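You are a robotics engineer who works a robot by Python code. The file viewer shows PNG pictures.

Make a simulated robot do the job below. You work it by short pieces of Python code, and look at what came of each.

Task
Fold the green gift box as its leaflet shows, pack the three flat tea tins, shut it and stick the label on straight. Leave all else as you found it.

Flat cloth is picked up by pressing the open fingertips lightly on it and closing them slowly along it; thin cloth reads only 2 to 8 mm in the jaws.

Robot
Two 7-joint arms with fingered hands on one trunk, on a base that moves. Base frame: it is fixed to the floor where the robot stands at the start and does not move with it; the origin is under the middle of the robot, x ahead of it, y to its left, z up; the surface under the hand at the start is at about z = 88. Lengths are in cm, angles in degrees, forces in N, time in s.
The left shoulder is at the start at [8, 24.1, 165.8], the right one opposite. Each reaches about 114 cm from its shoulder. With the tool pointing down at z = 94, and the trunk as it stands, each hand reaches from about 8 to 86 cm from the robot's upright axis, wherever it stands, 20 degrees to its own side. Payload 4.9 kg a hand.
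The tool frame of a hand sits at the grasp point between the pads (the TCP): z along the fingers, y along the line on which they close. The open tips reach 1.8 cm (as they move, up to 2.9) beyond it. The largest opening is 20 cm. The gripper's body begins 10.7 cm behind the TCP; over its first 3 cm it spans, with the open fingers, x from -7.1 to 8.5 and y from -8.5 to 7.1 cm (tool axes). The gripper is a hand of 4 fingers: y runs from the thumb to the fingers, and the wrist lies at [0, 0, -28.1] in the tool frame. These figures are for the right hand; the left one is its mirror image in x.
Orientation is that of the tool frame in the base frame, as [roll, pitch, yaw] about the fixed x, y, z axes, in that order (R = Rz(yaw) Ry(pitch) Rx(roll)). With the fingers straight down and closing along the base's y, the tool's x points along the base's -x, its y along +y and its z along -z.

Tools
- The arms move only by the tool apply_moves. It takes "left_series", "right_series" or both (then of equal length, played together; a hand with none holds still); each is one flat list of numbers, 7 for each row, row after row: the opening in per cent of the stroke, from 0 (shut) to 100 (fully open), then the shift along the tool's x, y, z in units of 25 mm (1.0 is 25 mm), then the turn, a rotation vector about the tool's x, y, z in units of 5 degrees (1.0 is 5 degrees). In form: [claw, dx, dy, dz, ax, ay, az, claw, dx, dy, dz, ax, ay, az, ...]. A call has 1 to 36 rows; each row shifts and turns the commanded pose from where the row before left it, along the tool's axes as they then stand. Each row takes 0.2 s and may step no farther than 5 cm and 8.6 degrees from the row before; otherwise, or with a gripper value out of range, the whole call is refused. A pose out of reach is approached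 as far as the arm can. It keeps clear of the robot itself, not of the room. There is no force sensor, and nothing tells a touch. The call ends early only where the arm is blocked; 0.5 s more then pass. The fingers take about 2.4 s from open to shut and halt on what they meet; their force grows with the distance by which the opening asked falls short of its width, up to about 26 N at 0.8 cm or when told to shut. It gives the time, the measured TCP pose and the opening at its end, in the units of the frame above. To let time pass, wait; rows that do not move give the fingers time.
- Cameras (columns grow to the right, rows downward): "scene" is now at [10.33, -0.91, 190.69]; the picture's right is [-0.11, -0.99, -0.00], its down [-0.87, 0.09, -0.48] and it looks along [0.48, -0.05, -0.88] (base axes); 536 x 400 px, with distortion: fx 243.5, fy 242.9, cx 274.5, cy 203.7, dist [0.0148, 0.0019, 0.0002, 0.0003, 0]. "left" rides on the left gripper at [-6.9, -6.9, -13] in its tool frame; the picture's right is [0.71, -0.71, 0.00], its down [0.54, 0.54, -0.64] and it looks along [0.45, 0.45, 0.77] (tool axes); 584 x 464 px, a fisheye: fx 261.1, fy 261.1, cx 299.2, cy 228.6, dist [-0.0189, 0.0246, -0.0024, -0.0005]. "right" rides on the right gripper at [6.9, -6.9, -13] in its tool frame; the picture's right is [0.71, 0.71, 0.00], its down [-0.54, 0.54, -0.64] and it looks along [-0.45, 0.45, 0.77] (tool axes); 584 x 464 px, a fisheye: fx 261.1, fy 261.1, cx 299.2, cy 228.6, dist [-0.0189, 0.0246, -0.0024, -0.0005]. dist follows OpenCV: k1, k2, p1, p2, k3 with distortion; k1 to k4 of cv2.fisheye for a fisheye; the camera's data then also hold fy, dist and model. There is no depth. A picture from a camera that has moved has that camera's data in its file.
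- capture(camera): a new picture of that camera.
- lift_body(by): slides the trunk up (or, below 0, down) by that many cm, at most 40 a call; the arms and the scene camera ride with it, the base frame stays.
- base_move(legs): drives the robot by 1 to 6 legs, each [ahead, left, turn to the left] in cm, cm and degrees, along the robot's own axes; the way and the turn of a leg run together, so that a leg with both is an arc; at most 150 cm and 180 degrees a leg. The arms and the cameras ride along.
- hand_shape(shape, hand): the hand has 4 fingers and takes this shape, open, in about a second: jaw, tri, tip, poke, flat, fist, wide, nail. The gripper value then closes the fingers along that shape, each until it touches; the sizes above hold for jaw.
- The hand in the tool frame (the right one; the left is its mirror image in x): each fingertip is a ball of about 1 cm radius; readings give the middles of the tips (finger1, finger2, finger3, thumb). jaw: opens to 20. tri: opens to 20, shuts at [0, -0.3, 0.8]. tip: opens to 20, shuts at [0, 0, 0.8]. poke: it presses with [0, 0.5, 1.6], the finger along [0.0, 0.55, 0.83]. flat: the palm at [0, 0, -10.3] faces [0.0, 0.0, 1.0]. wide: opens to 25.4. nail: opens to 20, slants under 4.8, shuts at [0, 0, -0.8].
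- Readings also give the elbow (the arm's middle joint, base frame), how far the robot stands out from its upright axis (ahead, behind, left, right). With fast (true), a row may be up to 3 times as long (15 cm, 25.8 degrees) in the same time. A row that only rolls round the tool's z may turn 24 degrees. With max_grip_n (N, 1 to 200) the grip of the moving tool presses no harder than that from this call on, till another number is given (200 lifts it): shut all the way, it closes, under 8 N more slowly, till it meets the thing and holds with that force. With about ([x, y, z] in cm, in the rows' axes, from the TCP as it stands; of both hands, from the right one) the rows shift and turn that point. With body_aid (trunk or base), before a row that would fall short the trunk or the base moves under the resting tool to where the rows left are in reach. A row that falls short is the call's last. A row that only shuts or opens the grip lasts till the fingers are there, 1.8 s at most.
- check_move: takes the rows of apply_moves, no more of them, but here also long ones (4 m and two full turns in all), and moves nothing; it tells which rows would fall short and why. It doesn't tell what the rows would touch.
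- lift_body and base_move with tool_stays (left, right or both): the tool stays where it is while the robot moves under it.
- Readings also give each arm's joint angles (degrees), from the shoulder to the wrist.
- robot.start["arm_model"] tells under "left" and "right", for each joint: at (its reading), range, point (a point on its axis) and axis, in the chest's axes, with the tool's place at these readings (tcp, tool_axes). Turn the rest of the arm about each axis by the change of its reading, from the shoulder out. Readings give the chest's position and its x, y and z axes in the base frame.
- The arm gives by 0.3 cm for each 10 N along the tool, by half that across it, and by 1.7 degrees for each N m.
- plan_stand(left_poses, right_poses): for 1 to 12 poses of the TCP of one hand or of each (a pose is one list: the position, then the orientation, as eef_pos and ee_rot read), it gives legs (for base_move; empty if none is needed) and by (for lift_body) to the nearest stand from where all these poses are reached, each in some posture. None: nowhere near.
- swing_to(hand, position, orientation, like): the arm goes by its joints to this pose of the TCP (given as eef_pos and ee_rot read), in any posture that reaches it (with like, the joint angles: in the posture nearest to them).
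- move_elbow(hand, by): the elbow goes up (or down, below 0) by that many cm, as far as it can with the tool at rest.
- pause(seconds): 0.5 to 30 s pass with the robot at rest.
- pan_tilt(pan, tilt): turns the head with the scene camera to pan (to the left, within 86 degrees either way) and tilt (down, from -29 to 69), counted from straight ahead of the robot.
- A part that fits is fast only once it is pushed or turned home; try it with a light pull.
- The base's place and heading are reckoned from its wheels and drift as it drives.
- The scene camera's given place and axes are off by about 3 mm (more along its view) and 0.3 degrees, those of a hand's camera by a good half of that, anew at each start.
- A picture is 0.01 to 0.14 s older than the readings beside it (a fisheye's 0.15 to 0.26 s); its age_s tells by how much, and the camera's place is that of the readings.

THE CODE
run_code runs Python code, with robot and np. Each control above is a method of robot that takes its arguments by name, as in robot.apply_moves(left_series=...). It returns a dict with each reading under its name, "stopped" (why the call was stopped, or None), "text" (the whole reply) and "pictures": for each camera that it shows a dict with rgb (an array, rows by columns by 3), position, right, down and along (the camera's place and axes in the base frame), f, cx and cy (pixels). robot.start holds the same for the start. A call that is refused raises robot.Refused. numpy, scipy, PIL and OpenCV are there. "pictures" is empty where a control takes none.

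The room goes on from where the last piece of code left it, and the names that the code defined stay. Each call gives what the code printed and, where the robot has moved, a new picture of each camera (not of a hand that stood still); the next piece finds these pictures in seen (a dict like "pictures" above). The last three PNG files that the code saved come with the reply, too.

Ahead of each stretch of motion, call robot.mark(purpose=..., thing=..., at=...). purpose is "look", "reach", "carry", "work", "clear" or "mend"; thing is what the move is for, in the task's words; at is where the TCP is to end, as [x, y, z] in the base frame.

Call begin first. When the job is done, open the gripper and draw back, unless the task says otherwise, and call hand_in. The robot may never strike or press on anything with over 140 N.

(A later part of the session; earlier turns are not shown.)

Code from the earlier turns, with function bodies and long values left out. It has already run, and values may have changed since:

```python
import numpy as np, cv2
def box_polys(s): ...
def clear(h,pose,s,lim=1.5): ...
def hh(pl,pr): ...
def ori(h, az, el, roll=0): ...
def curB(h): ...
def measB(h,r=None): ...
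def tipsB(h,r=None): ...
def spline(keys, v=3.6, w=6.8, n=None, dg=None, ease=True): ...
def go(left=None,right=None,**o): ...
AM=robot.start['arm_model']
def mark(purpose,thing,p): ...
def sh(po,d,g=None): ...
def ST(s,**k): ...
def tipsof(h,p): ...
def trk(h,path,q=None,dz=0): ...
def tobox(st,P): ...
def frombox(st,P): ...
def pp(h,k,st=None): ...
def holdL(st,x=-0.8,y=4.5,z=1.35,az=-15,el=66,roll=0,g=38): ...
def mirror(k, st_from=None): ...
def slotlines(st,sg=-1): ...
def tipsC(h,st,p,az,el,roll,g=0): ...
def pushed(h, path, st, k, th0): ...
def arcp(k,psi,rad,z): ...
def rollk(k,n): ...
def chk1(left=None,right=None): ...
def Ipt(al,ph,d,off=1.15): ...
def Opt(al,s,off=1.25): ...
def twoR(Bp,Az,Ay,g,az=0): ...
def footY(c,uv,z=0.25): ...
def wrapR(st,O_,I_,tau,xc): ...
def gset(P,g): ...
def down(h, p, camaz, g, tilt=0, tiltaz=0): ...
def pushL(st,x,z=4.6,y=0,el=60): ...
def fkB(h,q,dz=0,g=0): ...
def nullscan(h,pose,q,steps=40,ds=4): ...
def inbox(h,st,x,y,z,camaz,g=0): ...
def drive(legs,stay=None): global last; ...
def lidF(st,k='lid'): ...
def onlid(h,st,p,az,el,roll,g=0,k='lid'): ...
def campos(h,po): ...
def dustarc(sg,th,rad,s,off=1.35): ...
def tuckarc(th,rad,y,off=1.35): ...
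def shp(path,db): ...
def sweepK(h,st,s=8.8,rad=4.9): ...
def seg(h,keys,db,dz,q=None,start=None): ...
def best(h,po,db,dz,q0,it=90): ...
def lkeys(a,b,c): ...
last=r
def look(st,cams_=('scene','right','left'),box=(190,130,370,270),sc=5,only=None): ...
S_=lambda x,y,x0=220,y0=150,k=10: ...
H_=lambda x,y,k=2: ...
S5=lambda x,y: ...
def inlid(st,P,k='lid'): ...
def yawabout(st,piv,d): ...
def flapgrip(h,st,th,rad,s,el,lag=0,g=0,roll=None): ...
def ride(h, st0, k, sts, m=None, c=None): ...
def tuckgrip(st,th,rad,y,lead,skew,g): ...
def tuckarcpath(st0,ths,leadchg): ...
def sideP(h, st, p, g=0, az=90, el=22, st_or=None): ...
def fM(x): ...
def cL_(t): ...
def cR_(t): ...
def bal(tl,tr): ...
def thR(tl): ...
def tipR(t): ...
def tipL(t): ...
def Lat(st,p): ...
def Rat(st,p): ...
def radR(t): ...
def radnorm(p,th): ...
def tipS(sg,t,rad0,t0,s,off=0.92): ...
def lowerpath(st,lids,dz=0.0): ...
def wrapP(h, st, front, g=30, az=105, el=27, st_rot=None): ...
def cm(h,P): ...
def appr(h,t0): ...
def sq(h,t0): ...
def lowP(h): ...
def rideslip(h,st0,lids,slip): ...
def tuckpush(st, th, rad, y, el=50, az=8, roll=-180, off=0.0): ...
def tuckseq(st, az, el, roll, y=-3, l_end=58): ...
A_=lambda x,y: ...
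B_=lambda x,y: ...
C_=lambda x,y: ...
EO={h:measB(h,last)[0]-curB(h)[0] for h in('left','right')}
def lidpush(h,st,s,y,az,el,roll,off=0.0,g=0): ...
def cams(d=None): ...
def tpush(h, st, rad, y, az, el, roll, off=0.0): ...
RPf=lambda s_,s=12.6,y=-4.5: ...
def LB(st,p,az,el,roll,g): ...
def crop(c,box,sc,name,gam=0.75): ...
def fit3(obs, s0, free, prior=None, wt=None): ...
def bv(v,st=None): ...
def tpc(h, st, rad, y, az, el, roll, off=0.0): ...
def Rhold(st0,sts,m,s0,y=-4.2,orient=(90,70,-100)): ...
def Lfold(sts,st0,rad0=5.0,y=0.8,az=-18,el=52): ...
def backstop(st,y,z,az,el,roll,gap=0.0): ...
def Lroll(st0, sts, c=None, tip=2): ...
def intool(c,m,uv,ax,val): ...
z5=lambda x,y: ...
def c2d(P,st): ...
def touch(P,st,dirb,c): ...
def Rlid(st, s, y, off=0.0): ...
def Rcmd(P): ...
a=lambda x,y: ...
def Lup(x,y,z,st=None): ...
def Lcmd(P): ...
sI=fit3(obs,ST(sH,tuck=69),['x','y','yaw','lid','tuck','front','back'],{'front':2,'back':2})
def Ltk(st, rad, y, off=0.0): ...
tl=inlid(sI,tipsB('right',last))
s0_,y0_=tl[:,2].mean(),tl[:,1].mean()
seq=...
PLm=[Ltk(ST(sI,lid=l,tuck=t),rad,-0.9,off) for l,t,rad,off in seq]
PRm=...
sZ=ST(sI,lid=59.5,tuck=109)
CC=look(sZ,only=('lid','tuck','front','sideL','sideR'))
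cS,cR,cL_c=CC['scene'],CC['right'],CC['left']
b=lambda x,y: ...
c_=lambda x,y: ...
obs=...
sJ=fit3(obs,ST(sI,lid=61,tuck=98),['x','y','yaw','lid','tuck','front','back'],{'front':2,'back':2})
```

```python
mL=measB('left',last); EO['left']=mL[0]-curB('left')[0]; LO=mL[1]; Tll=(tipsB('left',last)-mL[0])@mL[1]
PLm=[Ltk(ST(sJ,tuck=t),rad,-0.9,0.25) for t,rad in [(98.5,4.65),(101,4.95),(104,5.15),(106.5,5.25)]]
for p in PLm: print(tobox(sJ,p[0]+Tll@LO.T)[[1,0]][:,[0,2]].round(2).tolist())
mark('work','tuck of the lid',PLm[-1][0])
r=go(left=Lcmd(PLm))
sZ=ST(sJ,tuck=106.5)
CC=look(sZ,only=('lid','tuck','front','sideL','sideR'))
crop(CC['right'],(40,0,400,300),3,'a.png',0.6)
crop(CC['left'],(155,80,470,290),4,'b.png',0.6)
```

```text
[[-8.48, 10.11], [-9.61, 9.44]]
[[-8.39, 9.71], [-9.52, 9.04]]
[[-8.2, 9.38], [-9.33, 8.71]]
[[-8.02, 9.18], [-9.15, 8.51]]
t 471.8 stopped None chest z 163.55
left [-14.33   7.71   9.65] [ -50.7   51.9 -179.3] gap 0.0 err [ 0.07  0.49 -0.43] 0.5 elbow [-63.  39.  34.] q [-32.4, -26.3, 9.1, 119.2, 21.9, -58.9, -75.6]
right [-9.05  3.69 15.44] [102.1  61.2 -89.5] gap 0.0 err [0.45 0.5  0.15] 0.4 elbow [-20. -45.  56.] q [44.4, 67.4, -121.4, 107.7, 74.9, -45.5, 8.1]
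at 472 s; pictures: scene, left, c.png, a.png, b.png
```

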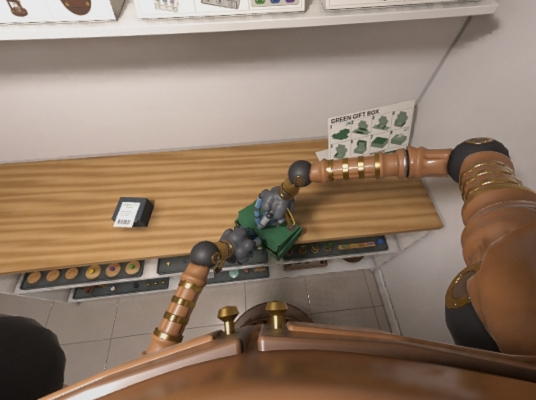

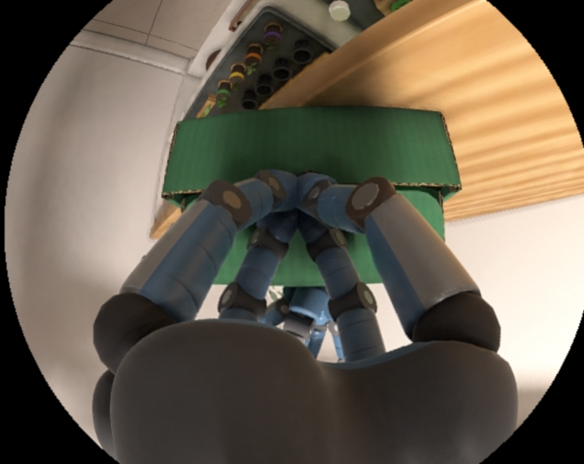

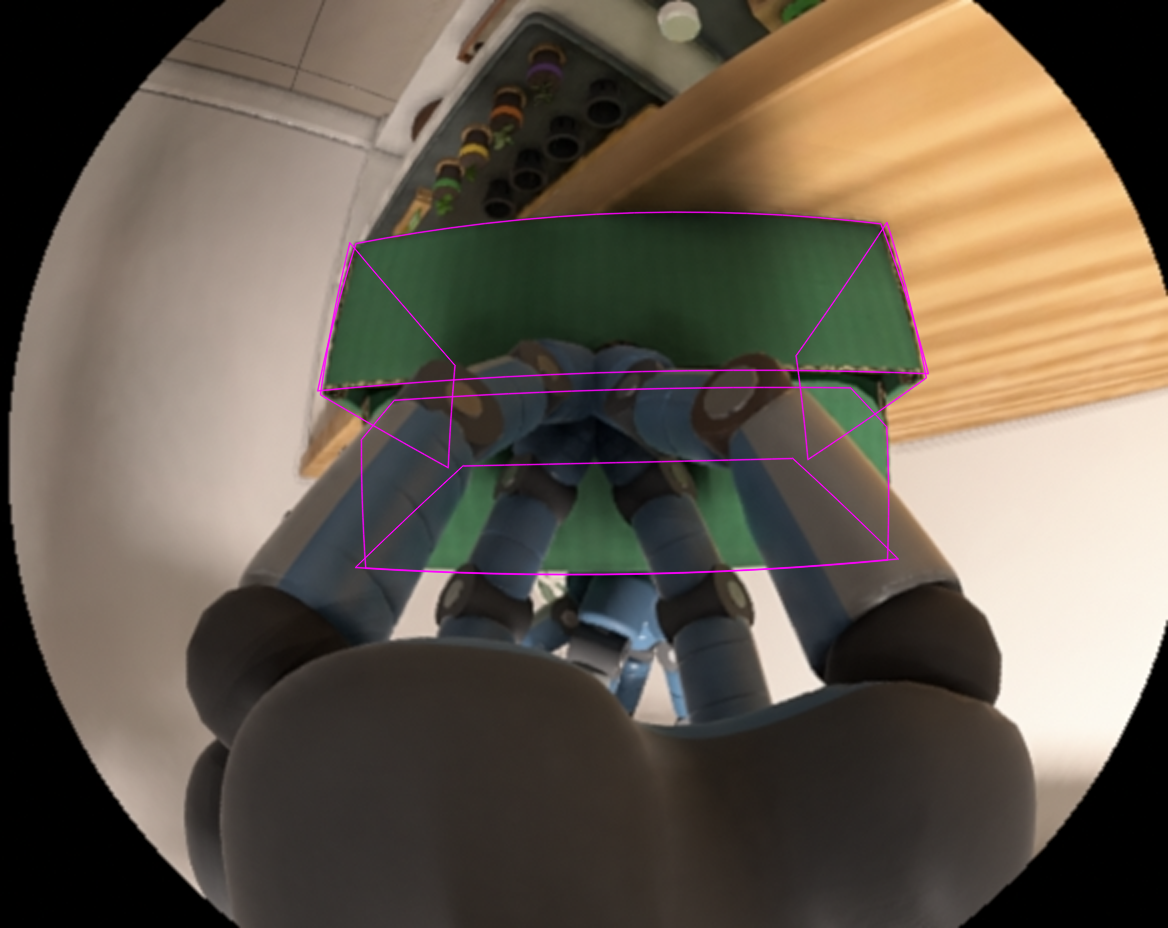

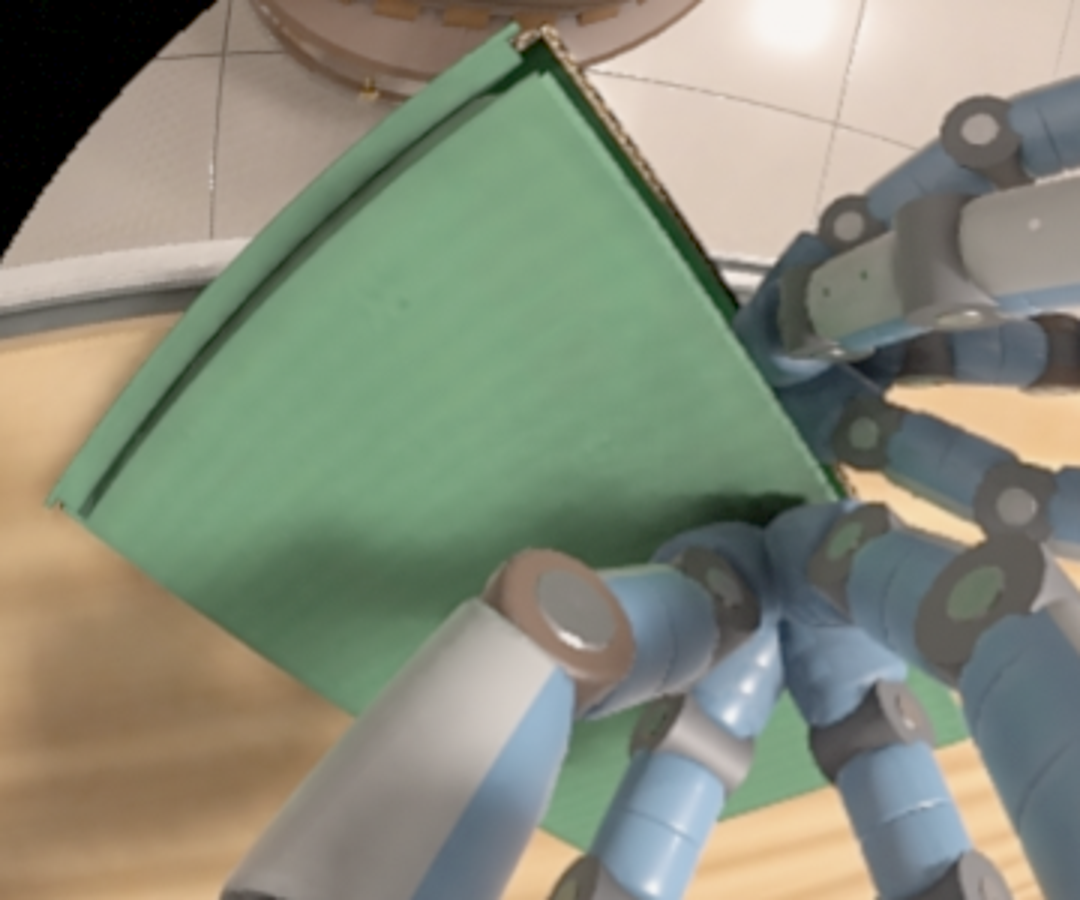

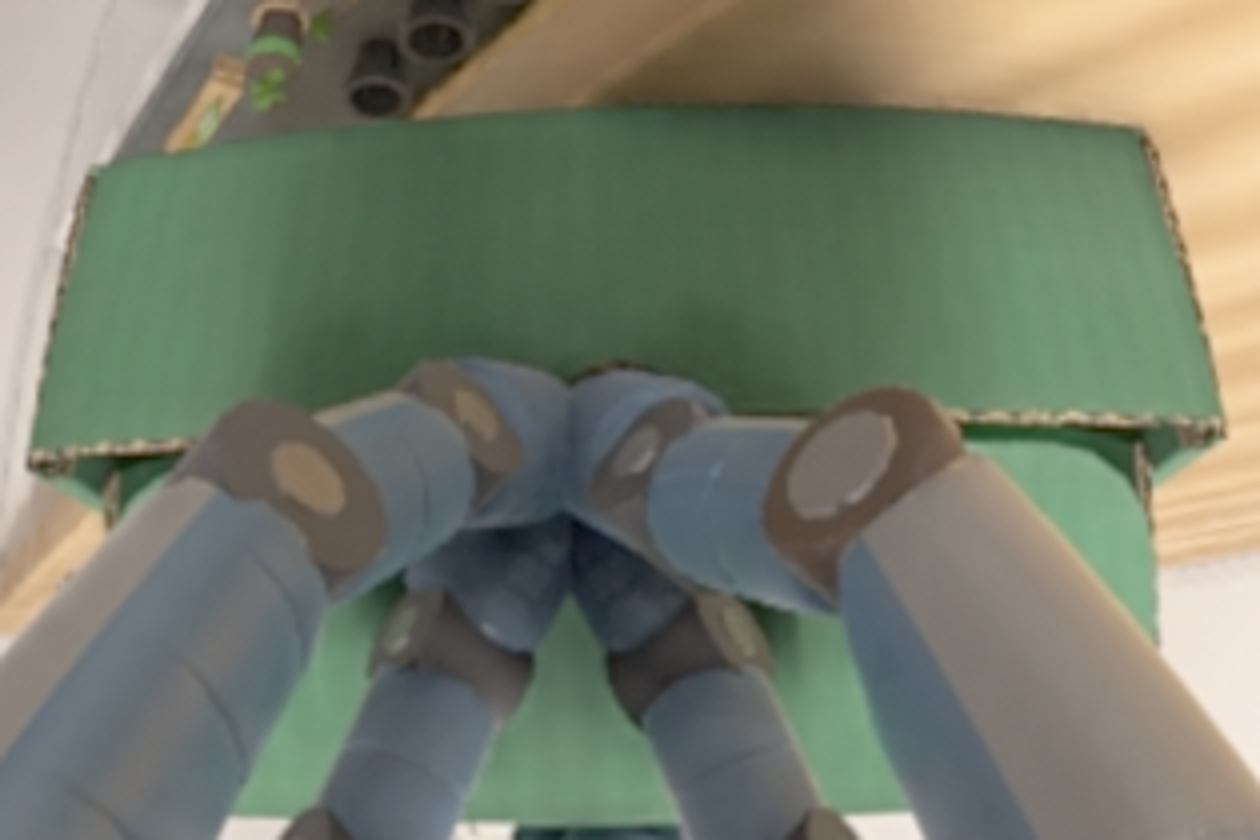

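```python
sK=ST(sJ,x=sJ['x']+0.17,y=sJ['y']-0.15,yaw=sJ['yaw']+0.4,lid=63.5,tuck=104)
mR=measB('right',last); Tl=(tipsB('right',last)-mR[0])@mR[1]; EO['right']=mR[0]-curB('right')[0]; RO=mR[1]
tl=inlid(sK,tipsB('right',last)); print(tl); s0_,y0_=tl[:,2].mean(),tl[:,1].mean()
lids=[64.5,66,67.5,69,70]
PRm=[Rlid(ST(sK,lid=l),s0_-0.04*(l-sK['lid']),y0_,0.15) for l in lids]
for p in PRm: print(tobox(sK,[p[0]])[0].round(2),hh(measB('left',last),p))
mark('work','lid of the gift box',PRm[-1][0])
r=go(right=Rcmd(PRm))
sZ=ST(sK,lid=70,tuck=103)
CC=look(sZ,only=('lid','tuck','front','sideL','sideR'))
```

```text
[[ 1.45  0.16 14.13]
 [ 1.8   1.32 13.65]
 [ 1.79  1.09 12.33]
 [ 1.47 -0.2  12.81]]
[-3.11  0.43 15.04] 3.1
[-3.23  0.43 14.73] 2.9
[-3.35  0.43 14.41] 2.7
[-3.45  0.43 14.1 ] 2.6
[-3.51  0.43 13.89] 2.5
t 473.3 stopped None chest z 163.56
left [-14.34   7.71   9.64] [ -50.6   52.  -179.2] gap 0.0 err [ 0.06  0.5  -0.44] 0.5 elbow [-63.  39.  34.] q [-32.4, -26.3, 9.1, 119.2, 21.8, -59.0, -75.6]
right [-9.32  3.95 13.85] [102.1  61.2 -89.5] gap 0.0 err [0.57 0.34 0.12] 0.4 elbow [-20. -45.  55.] q [44.0, 65.9, -122.2, 106.3, 73.8, -44.9, 7.9]
at 475 s; pictures: scene, right, a.png, b.png, c.png
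```

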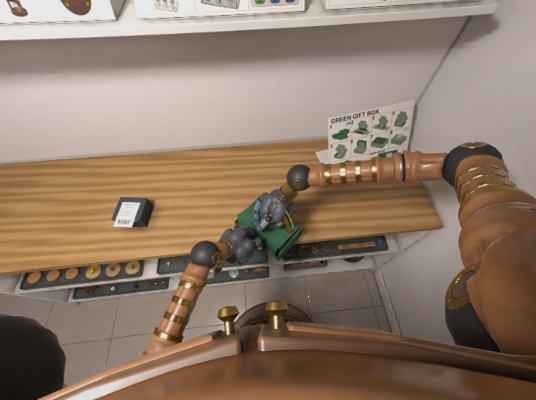

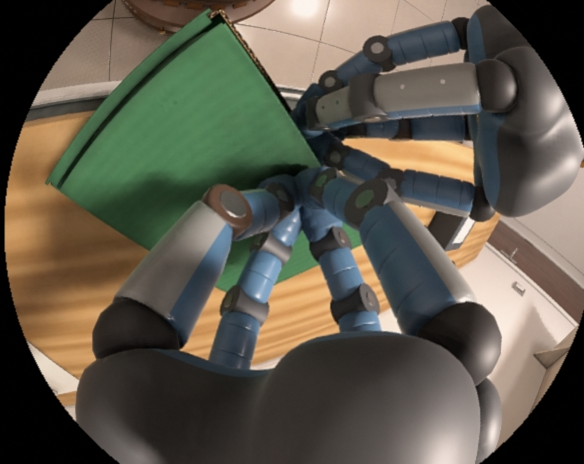

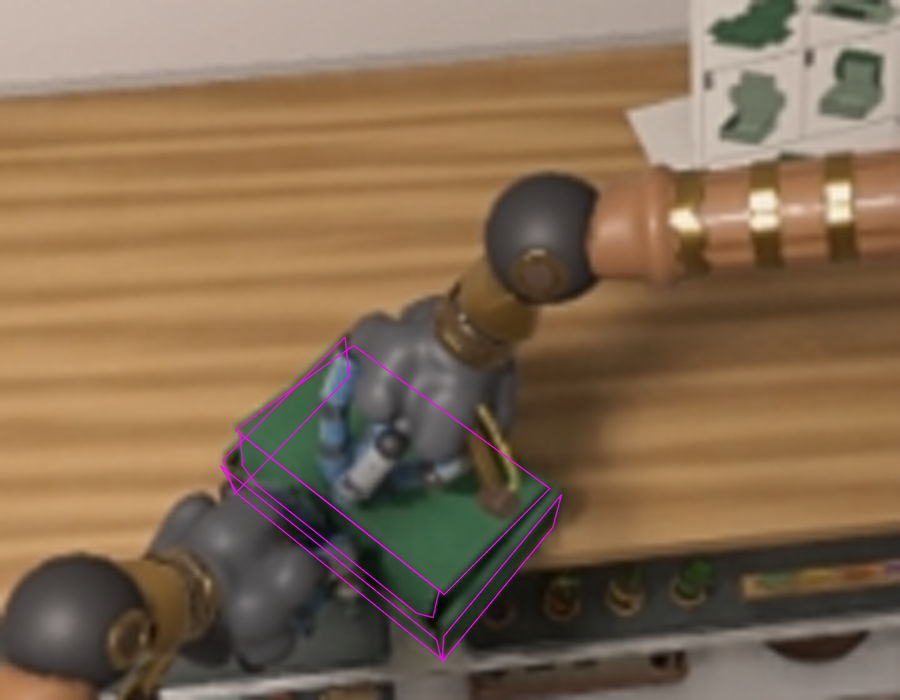

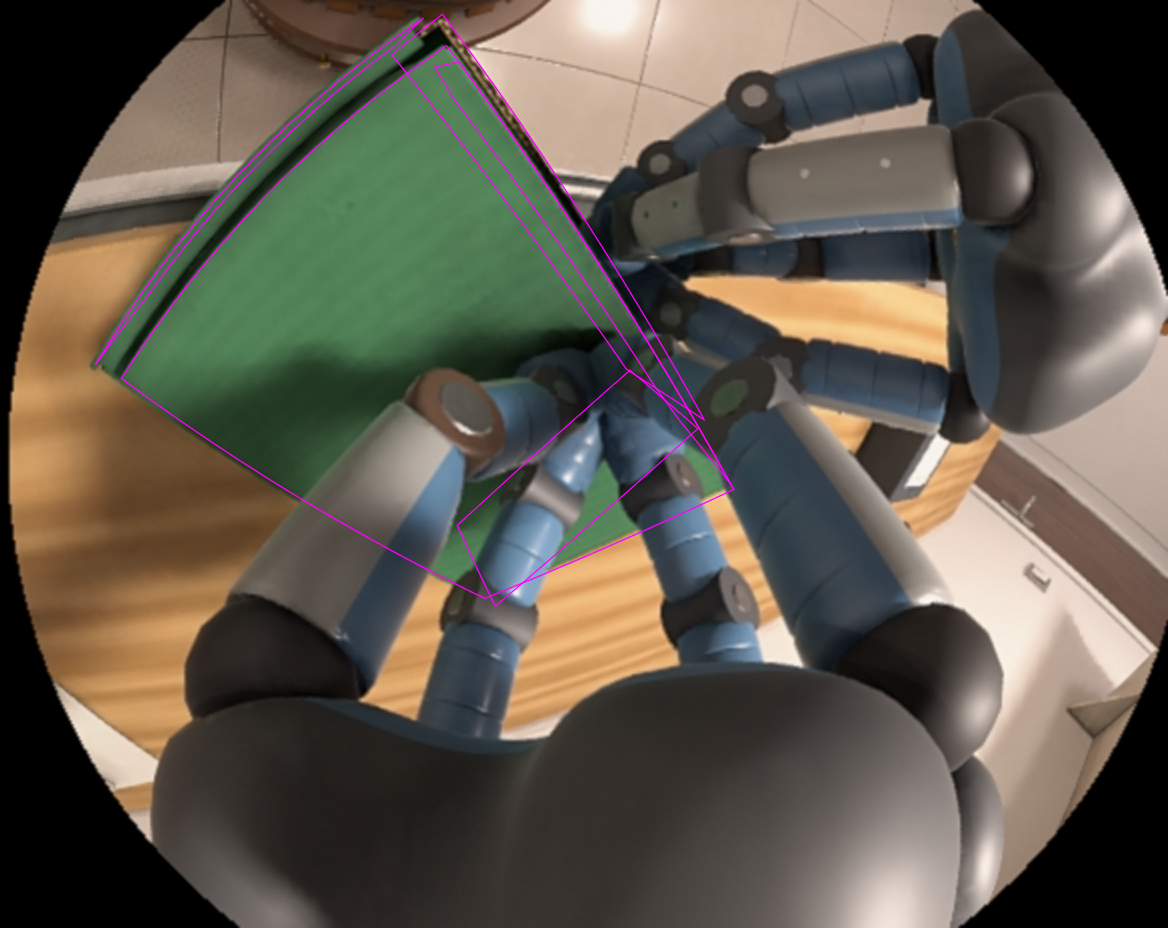

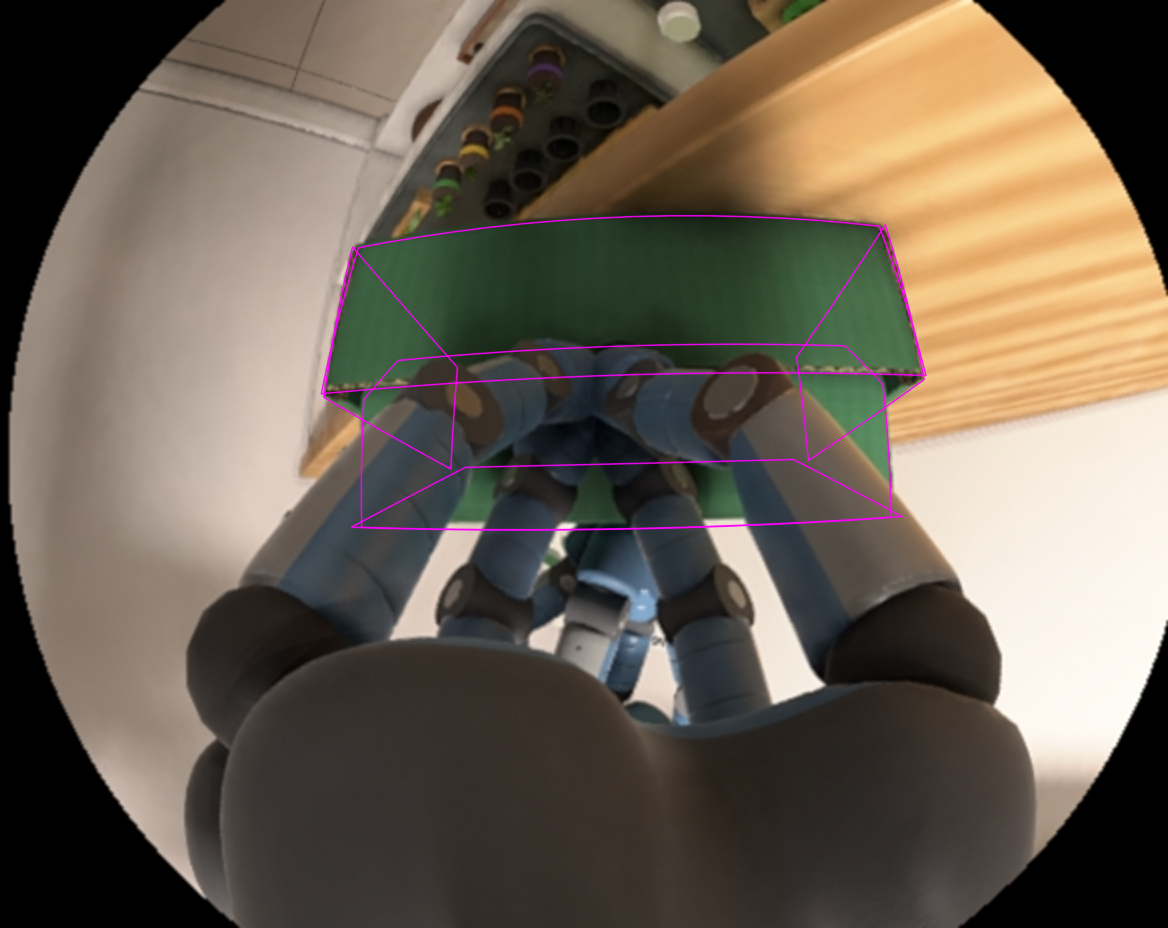

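```python
sK=ST(sK,lid=70.5,tuck=102)
lids=[71,72.5,75,78,81,84]
PRm=[Rlid(ST(sK,lid=l),s0_-0.26-0.02*(l-70),y0_,0.15) for l in lids]
c0=curB('left')
PL=[sh(c0,bv(d,sK)) for d in [(-0.5,0,0.1),(-1.4,-0.2,0.15),(-2.3,-0.6,0),(-3.0,-1.3,-0.5),(-3.4,-2.2,-1.3),(-3.5,-3.0,-2.2)]]
for p,q_,l in zip(PRm,PL,lids): print(tobox(sK,[p[0],q_[0]+EO['left']]).round(2).tolist(),hh(sh(q_,EO['left']),p),clear('left',sh(q_,EO['left']),ST(sK,lid=l,tuck=97),2))
print(chk1(left=PL,right=Rcmd(PRm)))
mark('work','lid of the gift box',PRm[-1][0])
r=go(left=PL,right=Rcmd(PRm))
sZ=ST(sK,lid=84,tuck=94)
CC=look(sZ,only=('lid','tuck','front','sideL','sideR'))
```

```text
[[-3.59, 0.43, 13.68], [-9.81, -0.83, 9.72]] 2.6 {'front': (0.84, 55), 'lid': (1.59, 9), 'tuck': (0.46, 13)}
[[-3.7, 0.43, 13.37], [-10.71, -1.03, 9.77]] 3.3 {'front': (1.4, 13), 'tuck': (1.38, 13)}
[[-3.87, 0.43, 12.85], [-11.61, -1.43, 9.62]] 3.9 {'front': (1.86, 13)}
[[-4.04, 0.43, 12.22], [-12.31, -2.13, 9.12]] 4.4 {}
[[-4.18, 0.43, 11.59], [-12.71, -3.03, 8.32]] 4.6 {}
[[-4.29, 0.43, 10.95], [-12.81, -3.83, 7.42]] 4.5 {}
every row is in reach
t 478.2 stopped None chest z 163.51
left [-18.93   8.12   7.3 ] [ -50.6   51.9 -179.3] gap 0.0 err [ 0.05  0.4  -0.58] 0.4 elbow [-67.  40.  35.] q [-31.9, -31.8, 5.9, 119.5, 20.5, -53.0, -74.8]
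right [-10.07   4.51  10.85] [102.1  61.2 -89.5] gap 0.0 err [0.36 0.33 0.06] 0.4 elbow [-20. -44.  54.] q [43.1, 63.7, -123.8, 103.5, 72.4, -43.0, 7.3]
at 480 s; pictures: scene, right, left, a.png, b.png, c.png
```

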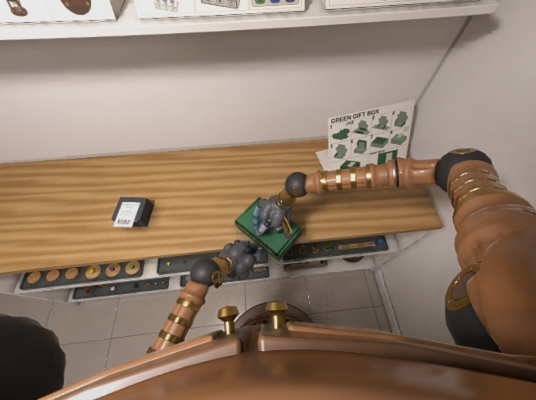

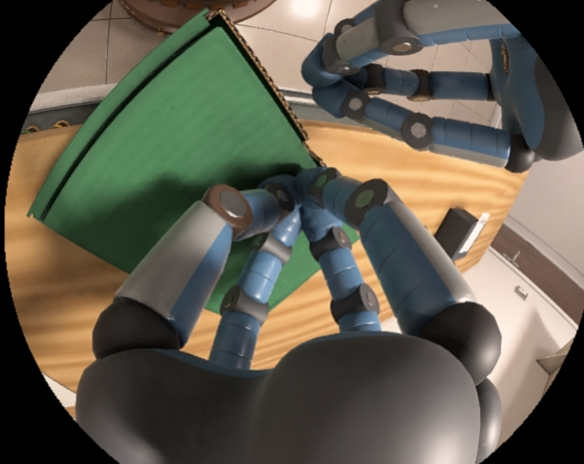

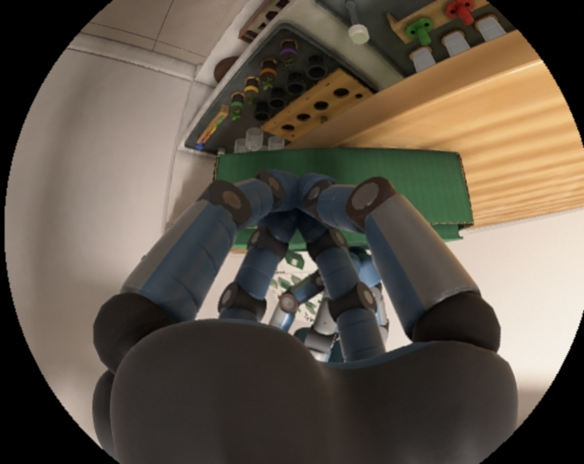

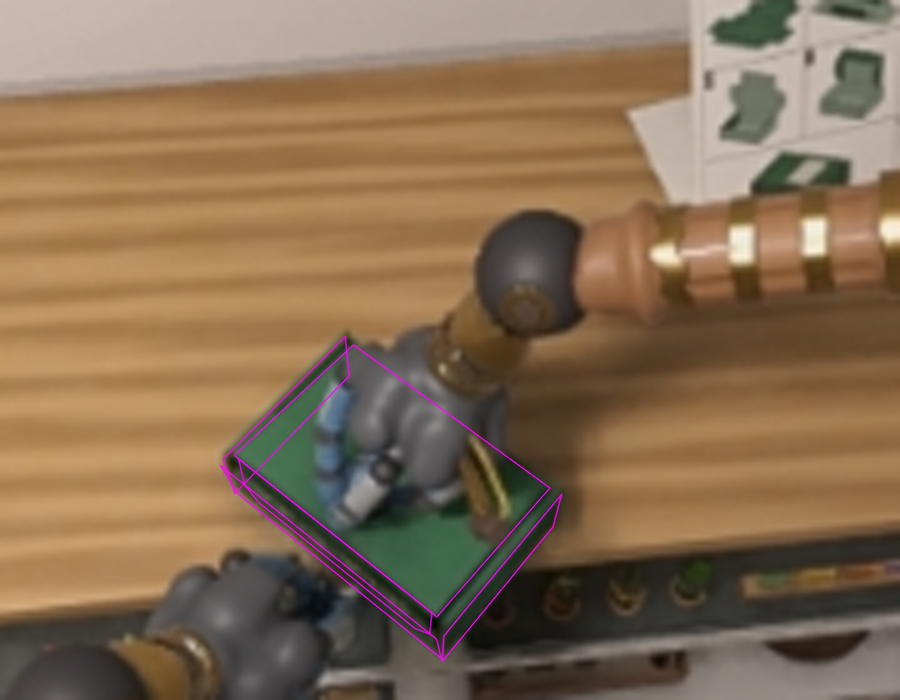

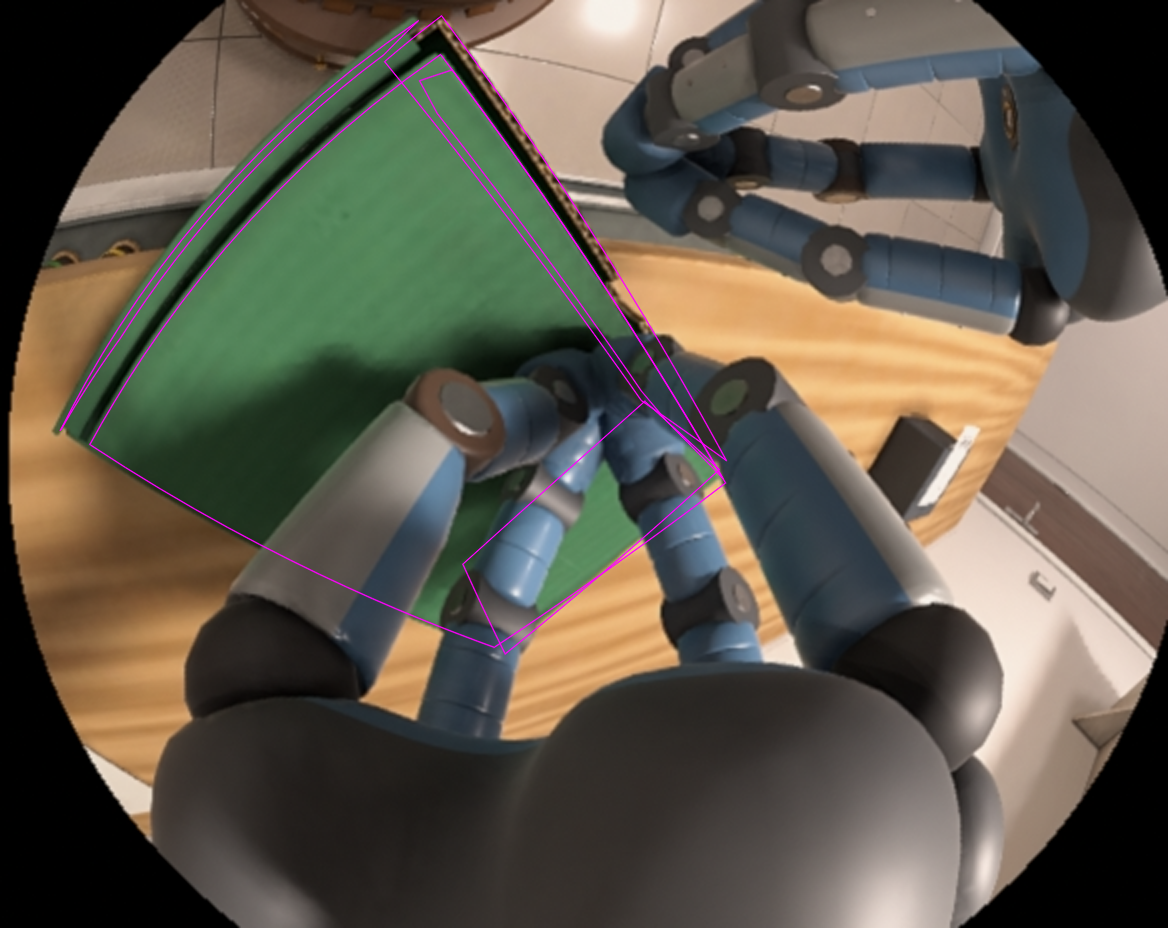

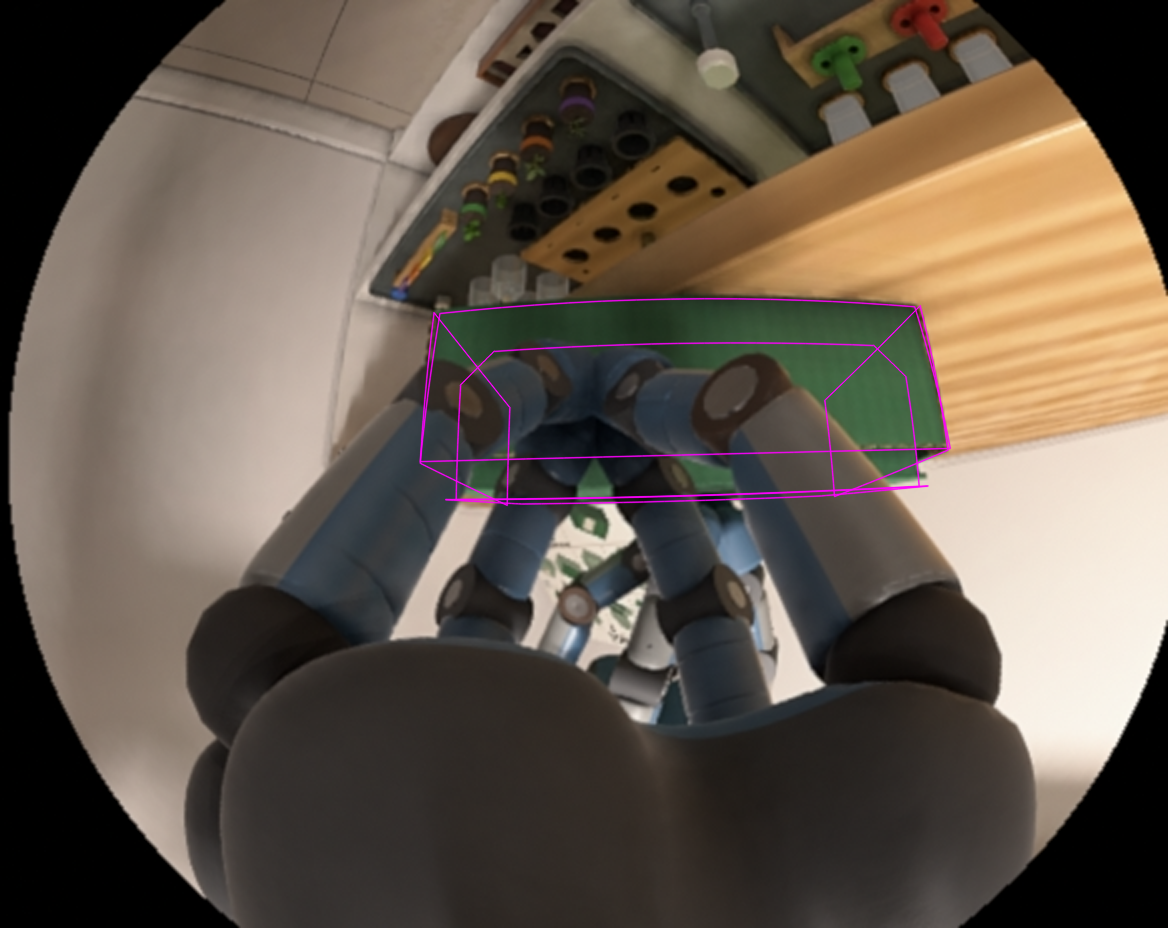

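```python
lids=[86,88,89.7,90.8,91.5]
PRm=[Rlid(ST(sK,lid=l),s0_-0.26-0.02*(l-70),y0_,0.1) for l in lids]
mL=measB('left',last); EO['left']=mL[0]-curB('left')[0]; LO=mL[1]
u0=tobox(sK,tipsB('left',last))[[1,2]].mean(0); print(u0)
Lup=lambda x,y,z:[mL[0]+bv(np.array([x,y,z])-u0,sK),LO,0]
PLm=spline([[mL[0],LO,0],Lup(-11.5,-5.2,5.6),Lup(-10.6,-5.8,5.0)],n=5)
for p,q_ in zip(PRm,PLm): print(tobox(sK,[p[0],q_[0]]).round(2).tolist(),hh(q_,p),clear('left',q_,ST(sK,lid=90,tuck=90),2.5))
print(chk1(left=Lcmd(PLm),right=Rcmd(PRm)))
mark('work','lid of the gift box',PRm[-1][0])
r=go(left=Lcmd(PLm),right=Rcmd(PRm))
sZ=ST(sK,lid=91,tuck=91)
print(tobox(sK,tipsB('right',r)).round(2))
CC=look(sZ,only=('lid','front','sideL','sideR'))
```

```text
[-11.82959723  -3.84050974   6.905     ]
[[-4.34, 0.43, 10.47], [-12.95, -4.19, 6.9]] 4.5 {}
[[-4.38, 0.43, 10.04], [-12.86, -4.7, 6.42]] 4.4 {'front': (2.47, 13)}
[[-4.4, 0.43, 9.68], [-12.57, -5.13, 5.98]] 4.1 {'front': (2.22, 13)}
[[-4.41, 0.43, 9.44], [-12.13, -5.48, 5.63]] 3.7 {'front': (1.81, 13)}
[[-4.41, 0.43, 9.29], [-11.68, -5.72, 5.39]] 3.3 {'front': (1.39, 13), 'lid': (2.49, 11), 'tuck': (2.12, 13)}
every row is in reach
t 482.9 stopped None chest z 163.47
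left [-19.36   5.9    5.51] [ -50.7   51.9 -179.3] gap 0.0 err [ 0.22  0.41 -0.46] 0.5 elbow [-66.  40.  35.] q [-31.5, -30.6, 2.9, 116.2, 17.8, -50.4, -73.0]
right [-10.1    4.6    9.47] [102.1  61.  -89.5] gap 0.0 err [0.41 0.33 0.33] 0.4 elbow [-21. -43.  53.] q [42.8, 62.5, -124.3, 101.7, 72.4, -42.3, 6.1]
[[-5.78 -0.07  8.88]
 [-5.15  1.29  9.04]
 [-3.97  1.08  8.4 ]
 [-4.59 -0.22  8.37]]
at 484 s; pictures: scene, right, left, a.png, b.png, c.png
```

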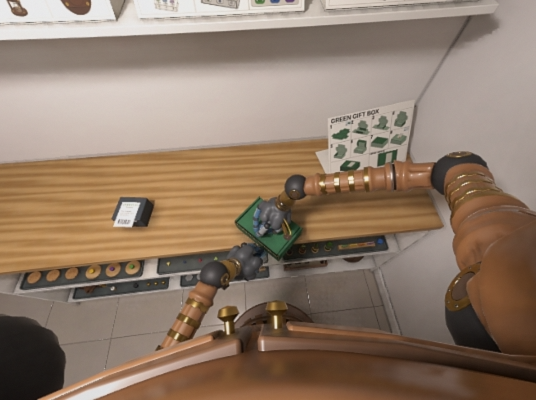

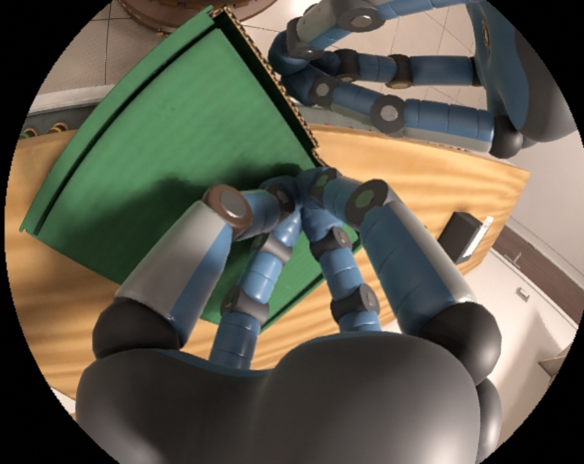

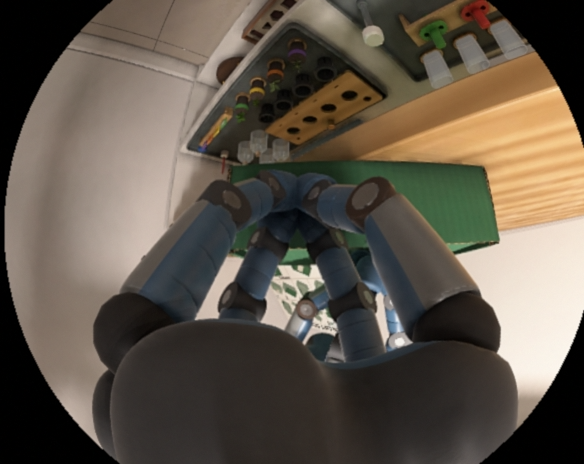

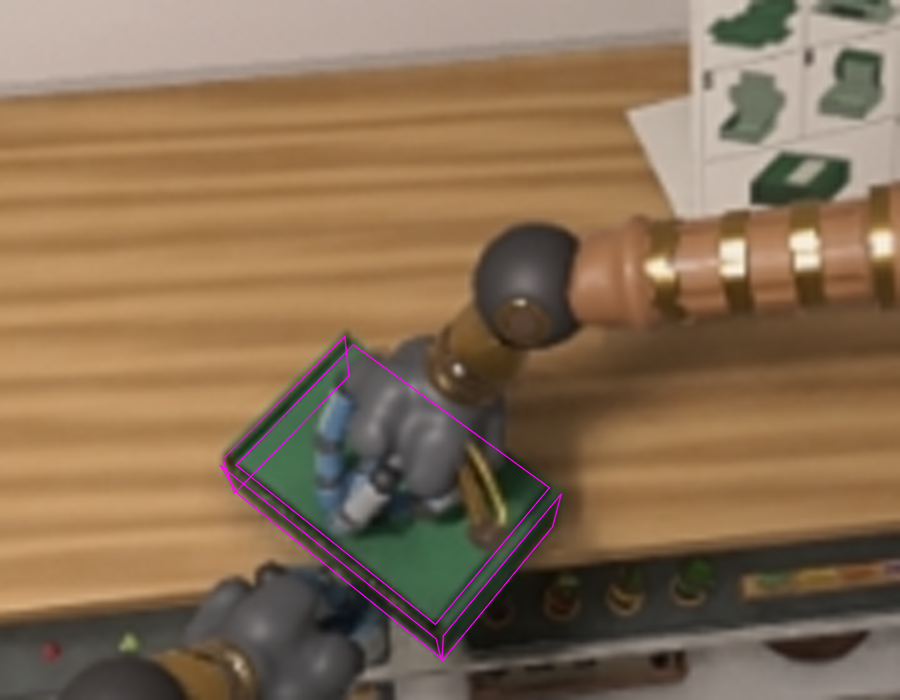

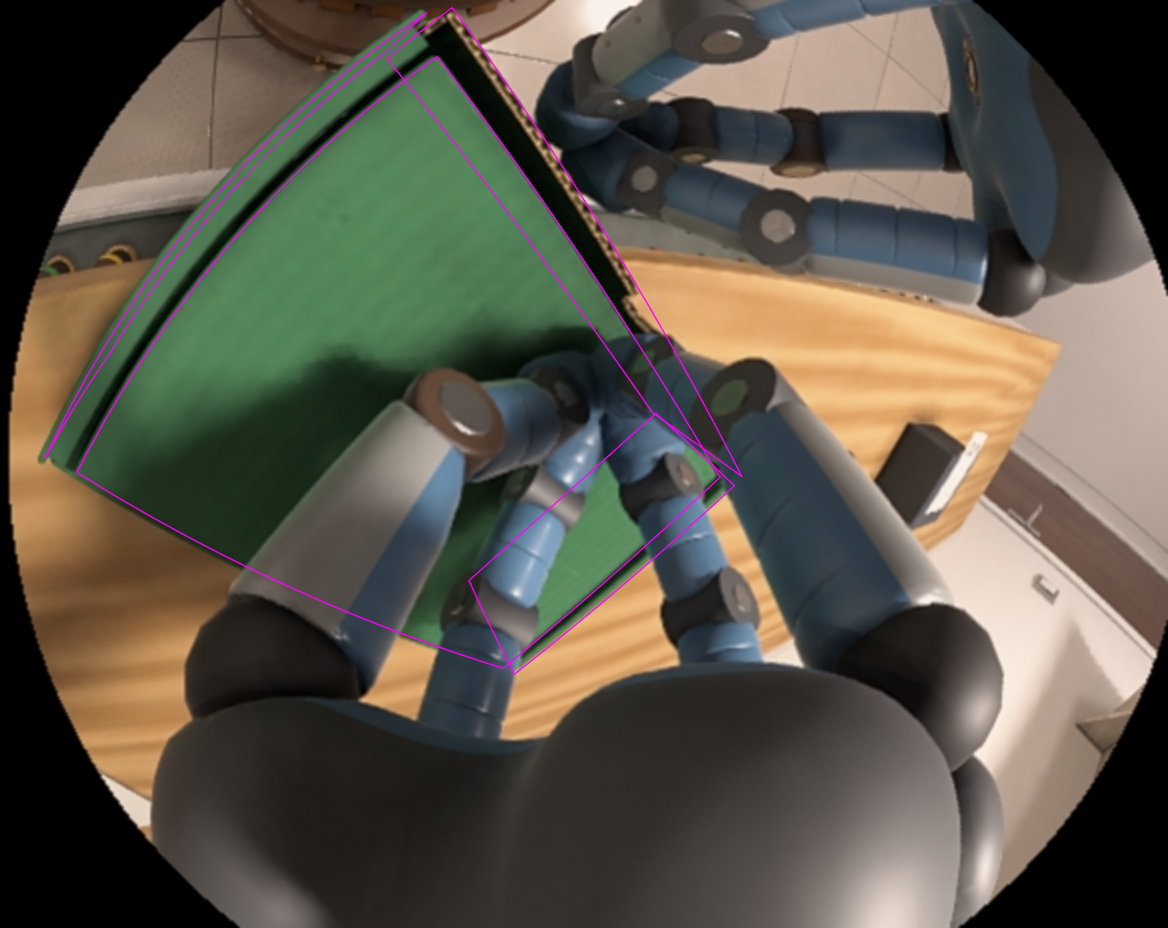

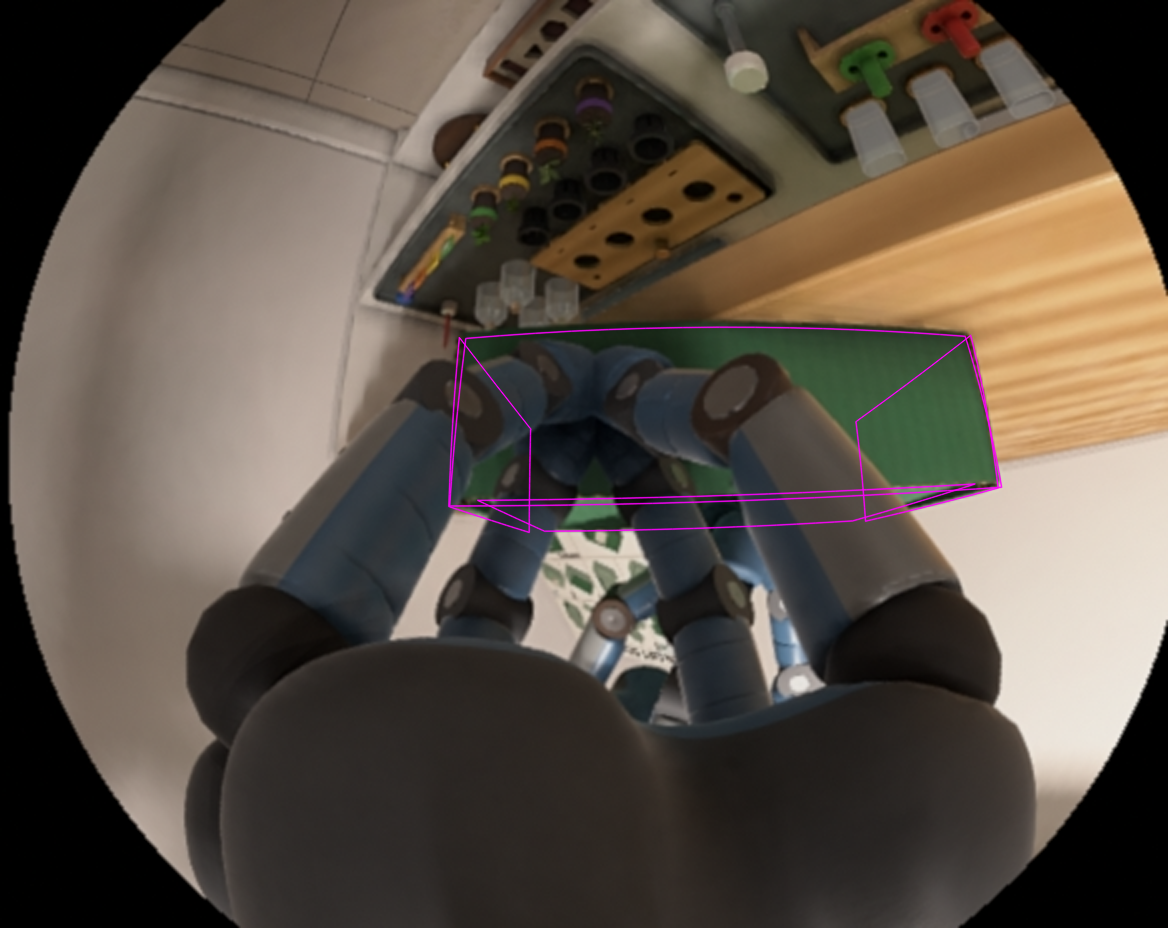

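```python
sL=ST(sK,lid=91,tuck=91)
def pushP(st,dx=0,dz=0,g=57,el=45):
    R=ori('left',st['yaw'],el,180); P=[frombox(st,[[-5,0,7]])[0],R,g]; T=tobox(st,tipsof('left',P)); lo=np.argsort(T[:,2])[:2]
    return sh(P,bv([-9.0+dx-T[lo,0].mean(),0,3.3+dz-T[lo,2].mean()],st))
P0=pushP(sL); print(tobox(sL,tipsof('left',P0)).round(1),tobox(sL,[P0[0]]),clear('left',P0,sL,3))
mL=measB('left',last); mR=measB('right',last)
pre=pushP(sL,-1.6,0.8)
K=[[frombox(sL,[[-12.3,-3.2,8.0]])[0],ori('left',-49,49,180),35],[frombox(sL,[[-10.5,-0.8,8.9]])[0],ori('left',-47.5,46,180),57],pre]
PLm=spline([[mL[0],mL[1],0]]+K,n=10)
KR=[sh([mR[0],mR[1],0],(0.6,-0.8,3.5)),[np.array([-1.0,-13,19]),ori('right',95,63,-95),0]]
PRm=spline([[mR[0],mR[1],0]]+KR,n=10)
gl=0
for i,(p,q_) in enumerate(zip(PLm,PRm)):
    gl=min(p[2],max(0,(i-0.5)*8.3)); print(i,tobox(sL,[p[0]])[0].round(1),round(p[2]),round(gl),{k:v[0] for k,v in clear('left',[p[0],p[1],gl],sL,1.5).items()},{k:v[0] for k,v in clear('left',p,sL,1.5).items()},hh(p,q_))
def cart(st,L,dyaw,n):
    out=[]; x,y=st['x'],st['y']
    for i in range(n):
        u=(i+1)/n; um=(i+0.5)/n; yw=lambda u:st['yaw']+dyaw*(1-(1-min(u/0.85,1))**1.6)
        x+=L/n*np.cos(np.radians(yw(um)+5)); y+=L/n*np.sin(np.radians(yw(um)+5)); out.append(ST(st,x=x,y=y,yaw=yw(u)))
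    return out
SS=cart(sL,11,22,10); print({k:round(SS[-1][k],1) for k in('x','y','yaw')},np.round(box_polys(SS[-1])['front'],1)[:2])
PP=[pushP(s_) for s_ in SS]
print(chk1(left=PLm+[P0]+PP), [round(hh(p,PRm[-1]),1) for p in PP])
Q,E,err,mg=trk('left',PLm+[P0]+PP); print(Q[-1].round(0),E[-1].round(0),err,mg)
print(AM['left']['range'])
```

```text
[[-9.  -4.7  3.3]
 [-2.3 -4.7 10. ]
 [-2.3  4.7 10. ]
 [-9.   4.7  3.3]] [[-6.21568542e+00  1.36490259e-15  7.21568542e+00]] {'base': (2.41, 55), 'front': (0.0, 55), 'lid': (1.72, 13), 'tuck': (0.66, 55), 'table': (2.3, 55)}
0 [-12.   -5.1   6.2] 8 0 {} {'front': 1.09} 4.0
1 [-12.3  -4.5   6.9] 17 4 {} {'front': 0.77} 4.7
2 [-12.4  -3.7   7.5] 27 12 {'front': 1.26} {'front': 0.77} 5.4
3 [-12.3  -3.1   8.1] 36 21 {'front': 1.14} {'front': 1.22} 6.5
4 [-11.7  -2.3   8.5] 47 29 {'front': 1.35} {} 8.2
5 [-11.   -1.3   8.8] 55 37 {} {} 10.2
6 [-10.3  -0.6   8.9] 57 46 {} {} 11.6
7 [-9.5 -0.2  8.7] 57 54 {} {} 13.5
8 [-8.6 -0.   8.4] 57 57 {} {} 15.4
9 [-7.8 -0.   8. ] 57 57 {} {} 17.1
{'x': np.float64(2.4), 'y': np.float64(-3.7), 'yaw': -24.9} [[ -9.4 -11.1   0.1]
 [-10.1 -10.8   7.5]]
every row is in reach [14.5, 13.1, 11.9, 10.6, 9.5, 8.5, 7.5, 6.6, 5.8, 5.0]
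[-17. -12. -15. 102. -11. -46. -34.] [-56.  30.  31.] 1.609186354851554e-07 28.27857449339443
[[-107.0, 107.0], [-66.0, 124.0], [-147.0, 147.0], [2.0, 147.0], [-164.0, 164.0], [-115.0, 115.0], [-172.0, 172.0]]
at 487 s; pictures: scene
```

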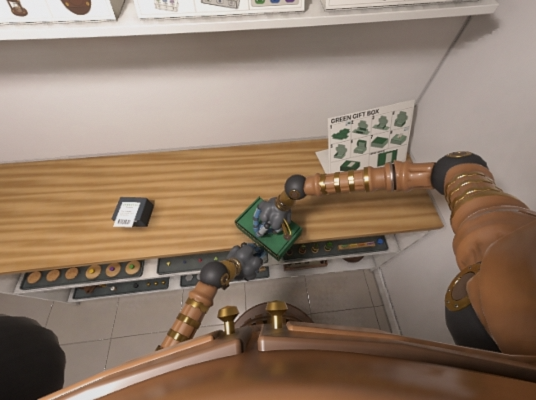

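```python
EO['right']=np.array([0.45,0.35,0.12])
PLc=cm('left',PLm); PRc=cm('right',PRm)
print([p[0].round(1) for p in PRm[:4]])
mark('clear','lid of the gift box',PRm[3][0])
r=go(left=PLc[:4],right=PRc[:4])
CC=look(sL,only=('lid','front','sideL','sideR'))
```

```text
[array([-9.9,  4.3, 11.4]), array([-9.4,  3.7, 13.1]), array([-8.8,  2.8, 14.3]), array([-8. ,  1.4, 15.5])]
t 487.8 stopped None chest z 163.55
left [-17.97   8.05   8.09] [ -48.9   48.7 -179.3] gap 4.16 err [ 0.1   0.37 -0.55] 0.7 elbow [-67.  41.  36.] q [-31.6, -32.4, 6.1, 119.1, 21.9, -49.0, -74.8]
right [-7.95  1.38 15.4 ] [101.6  61.1 -89.4] gap 0.0 err [ 0.54  0.36 -0.02] 0.5 elbow [-21. -46.  57.] q [46.4, 68.2, -121.6, 106.9, 77.6, -45.2, 4.6]
at 489 s; pictures: scene, right, left, a.png, b.png, c.png
```

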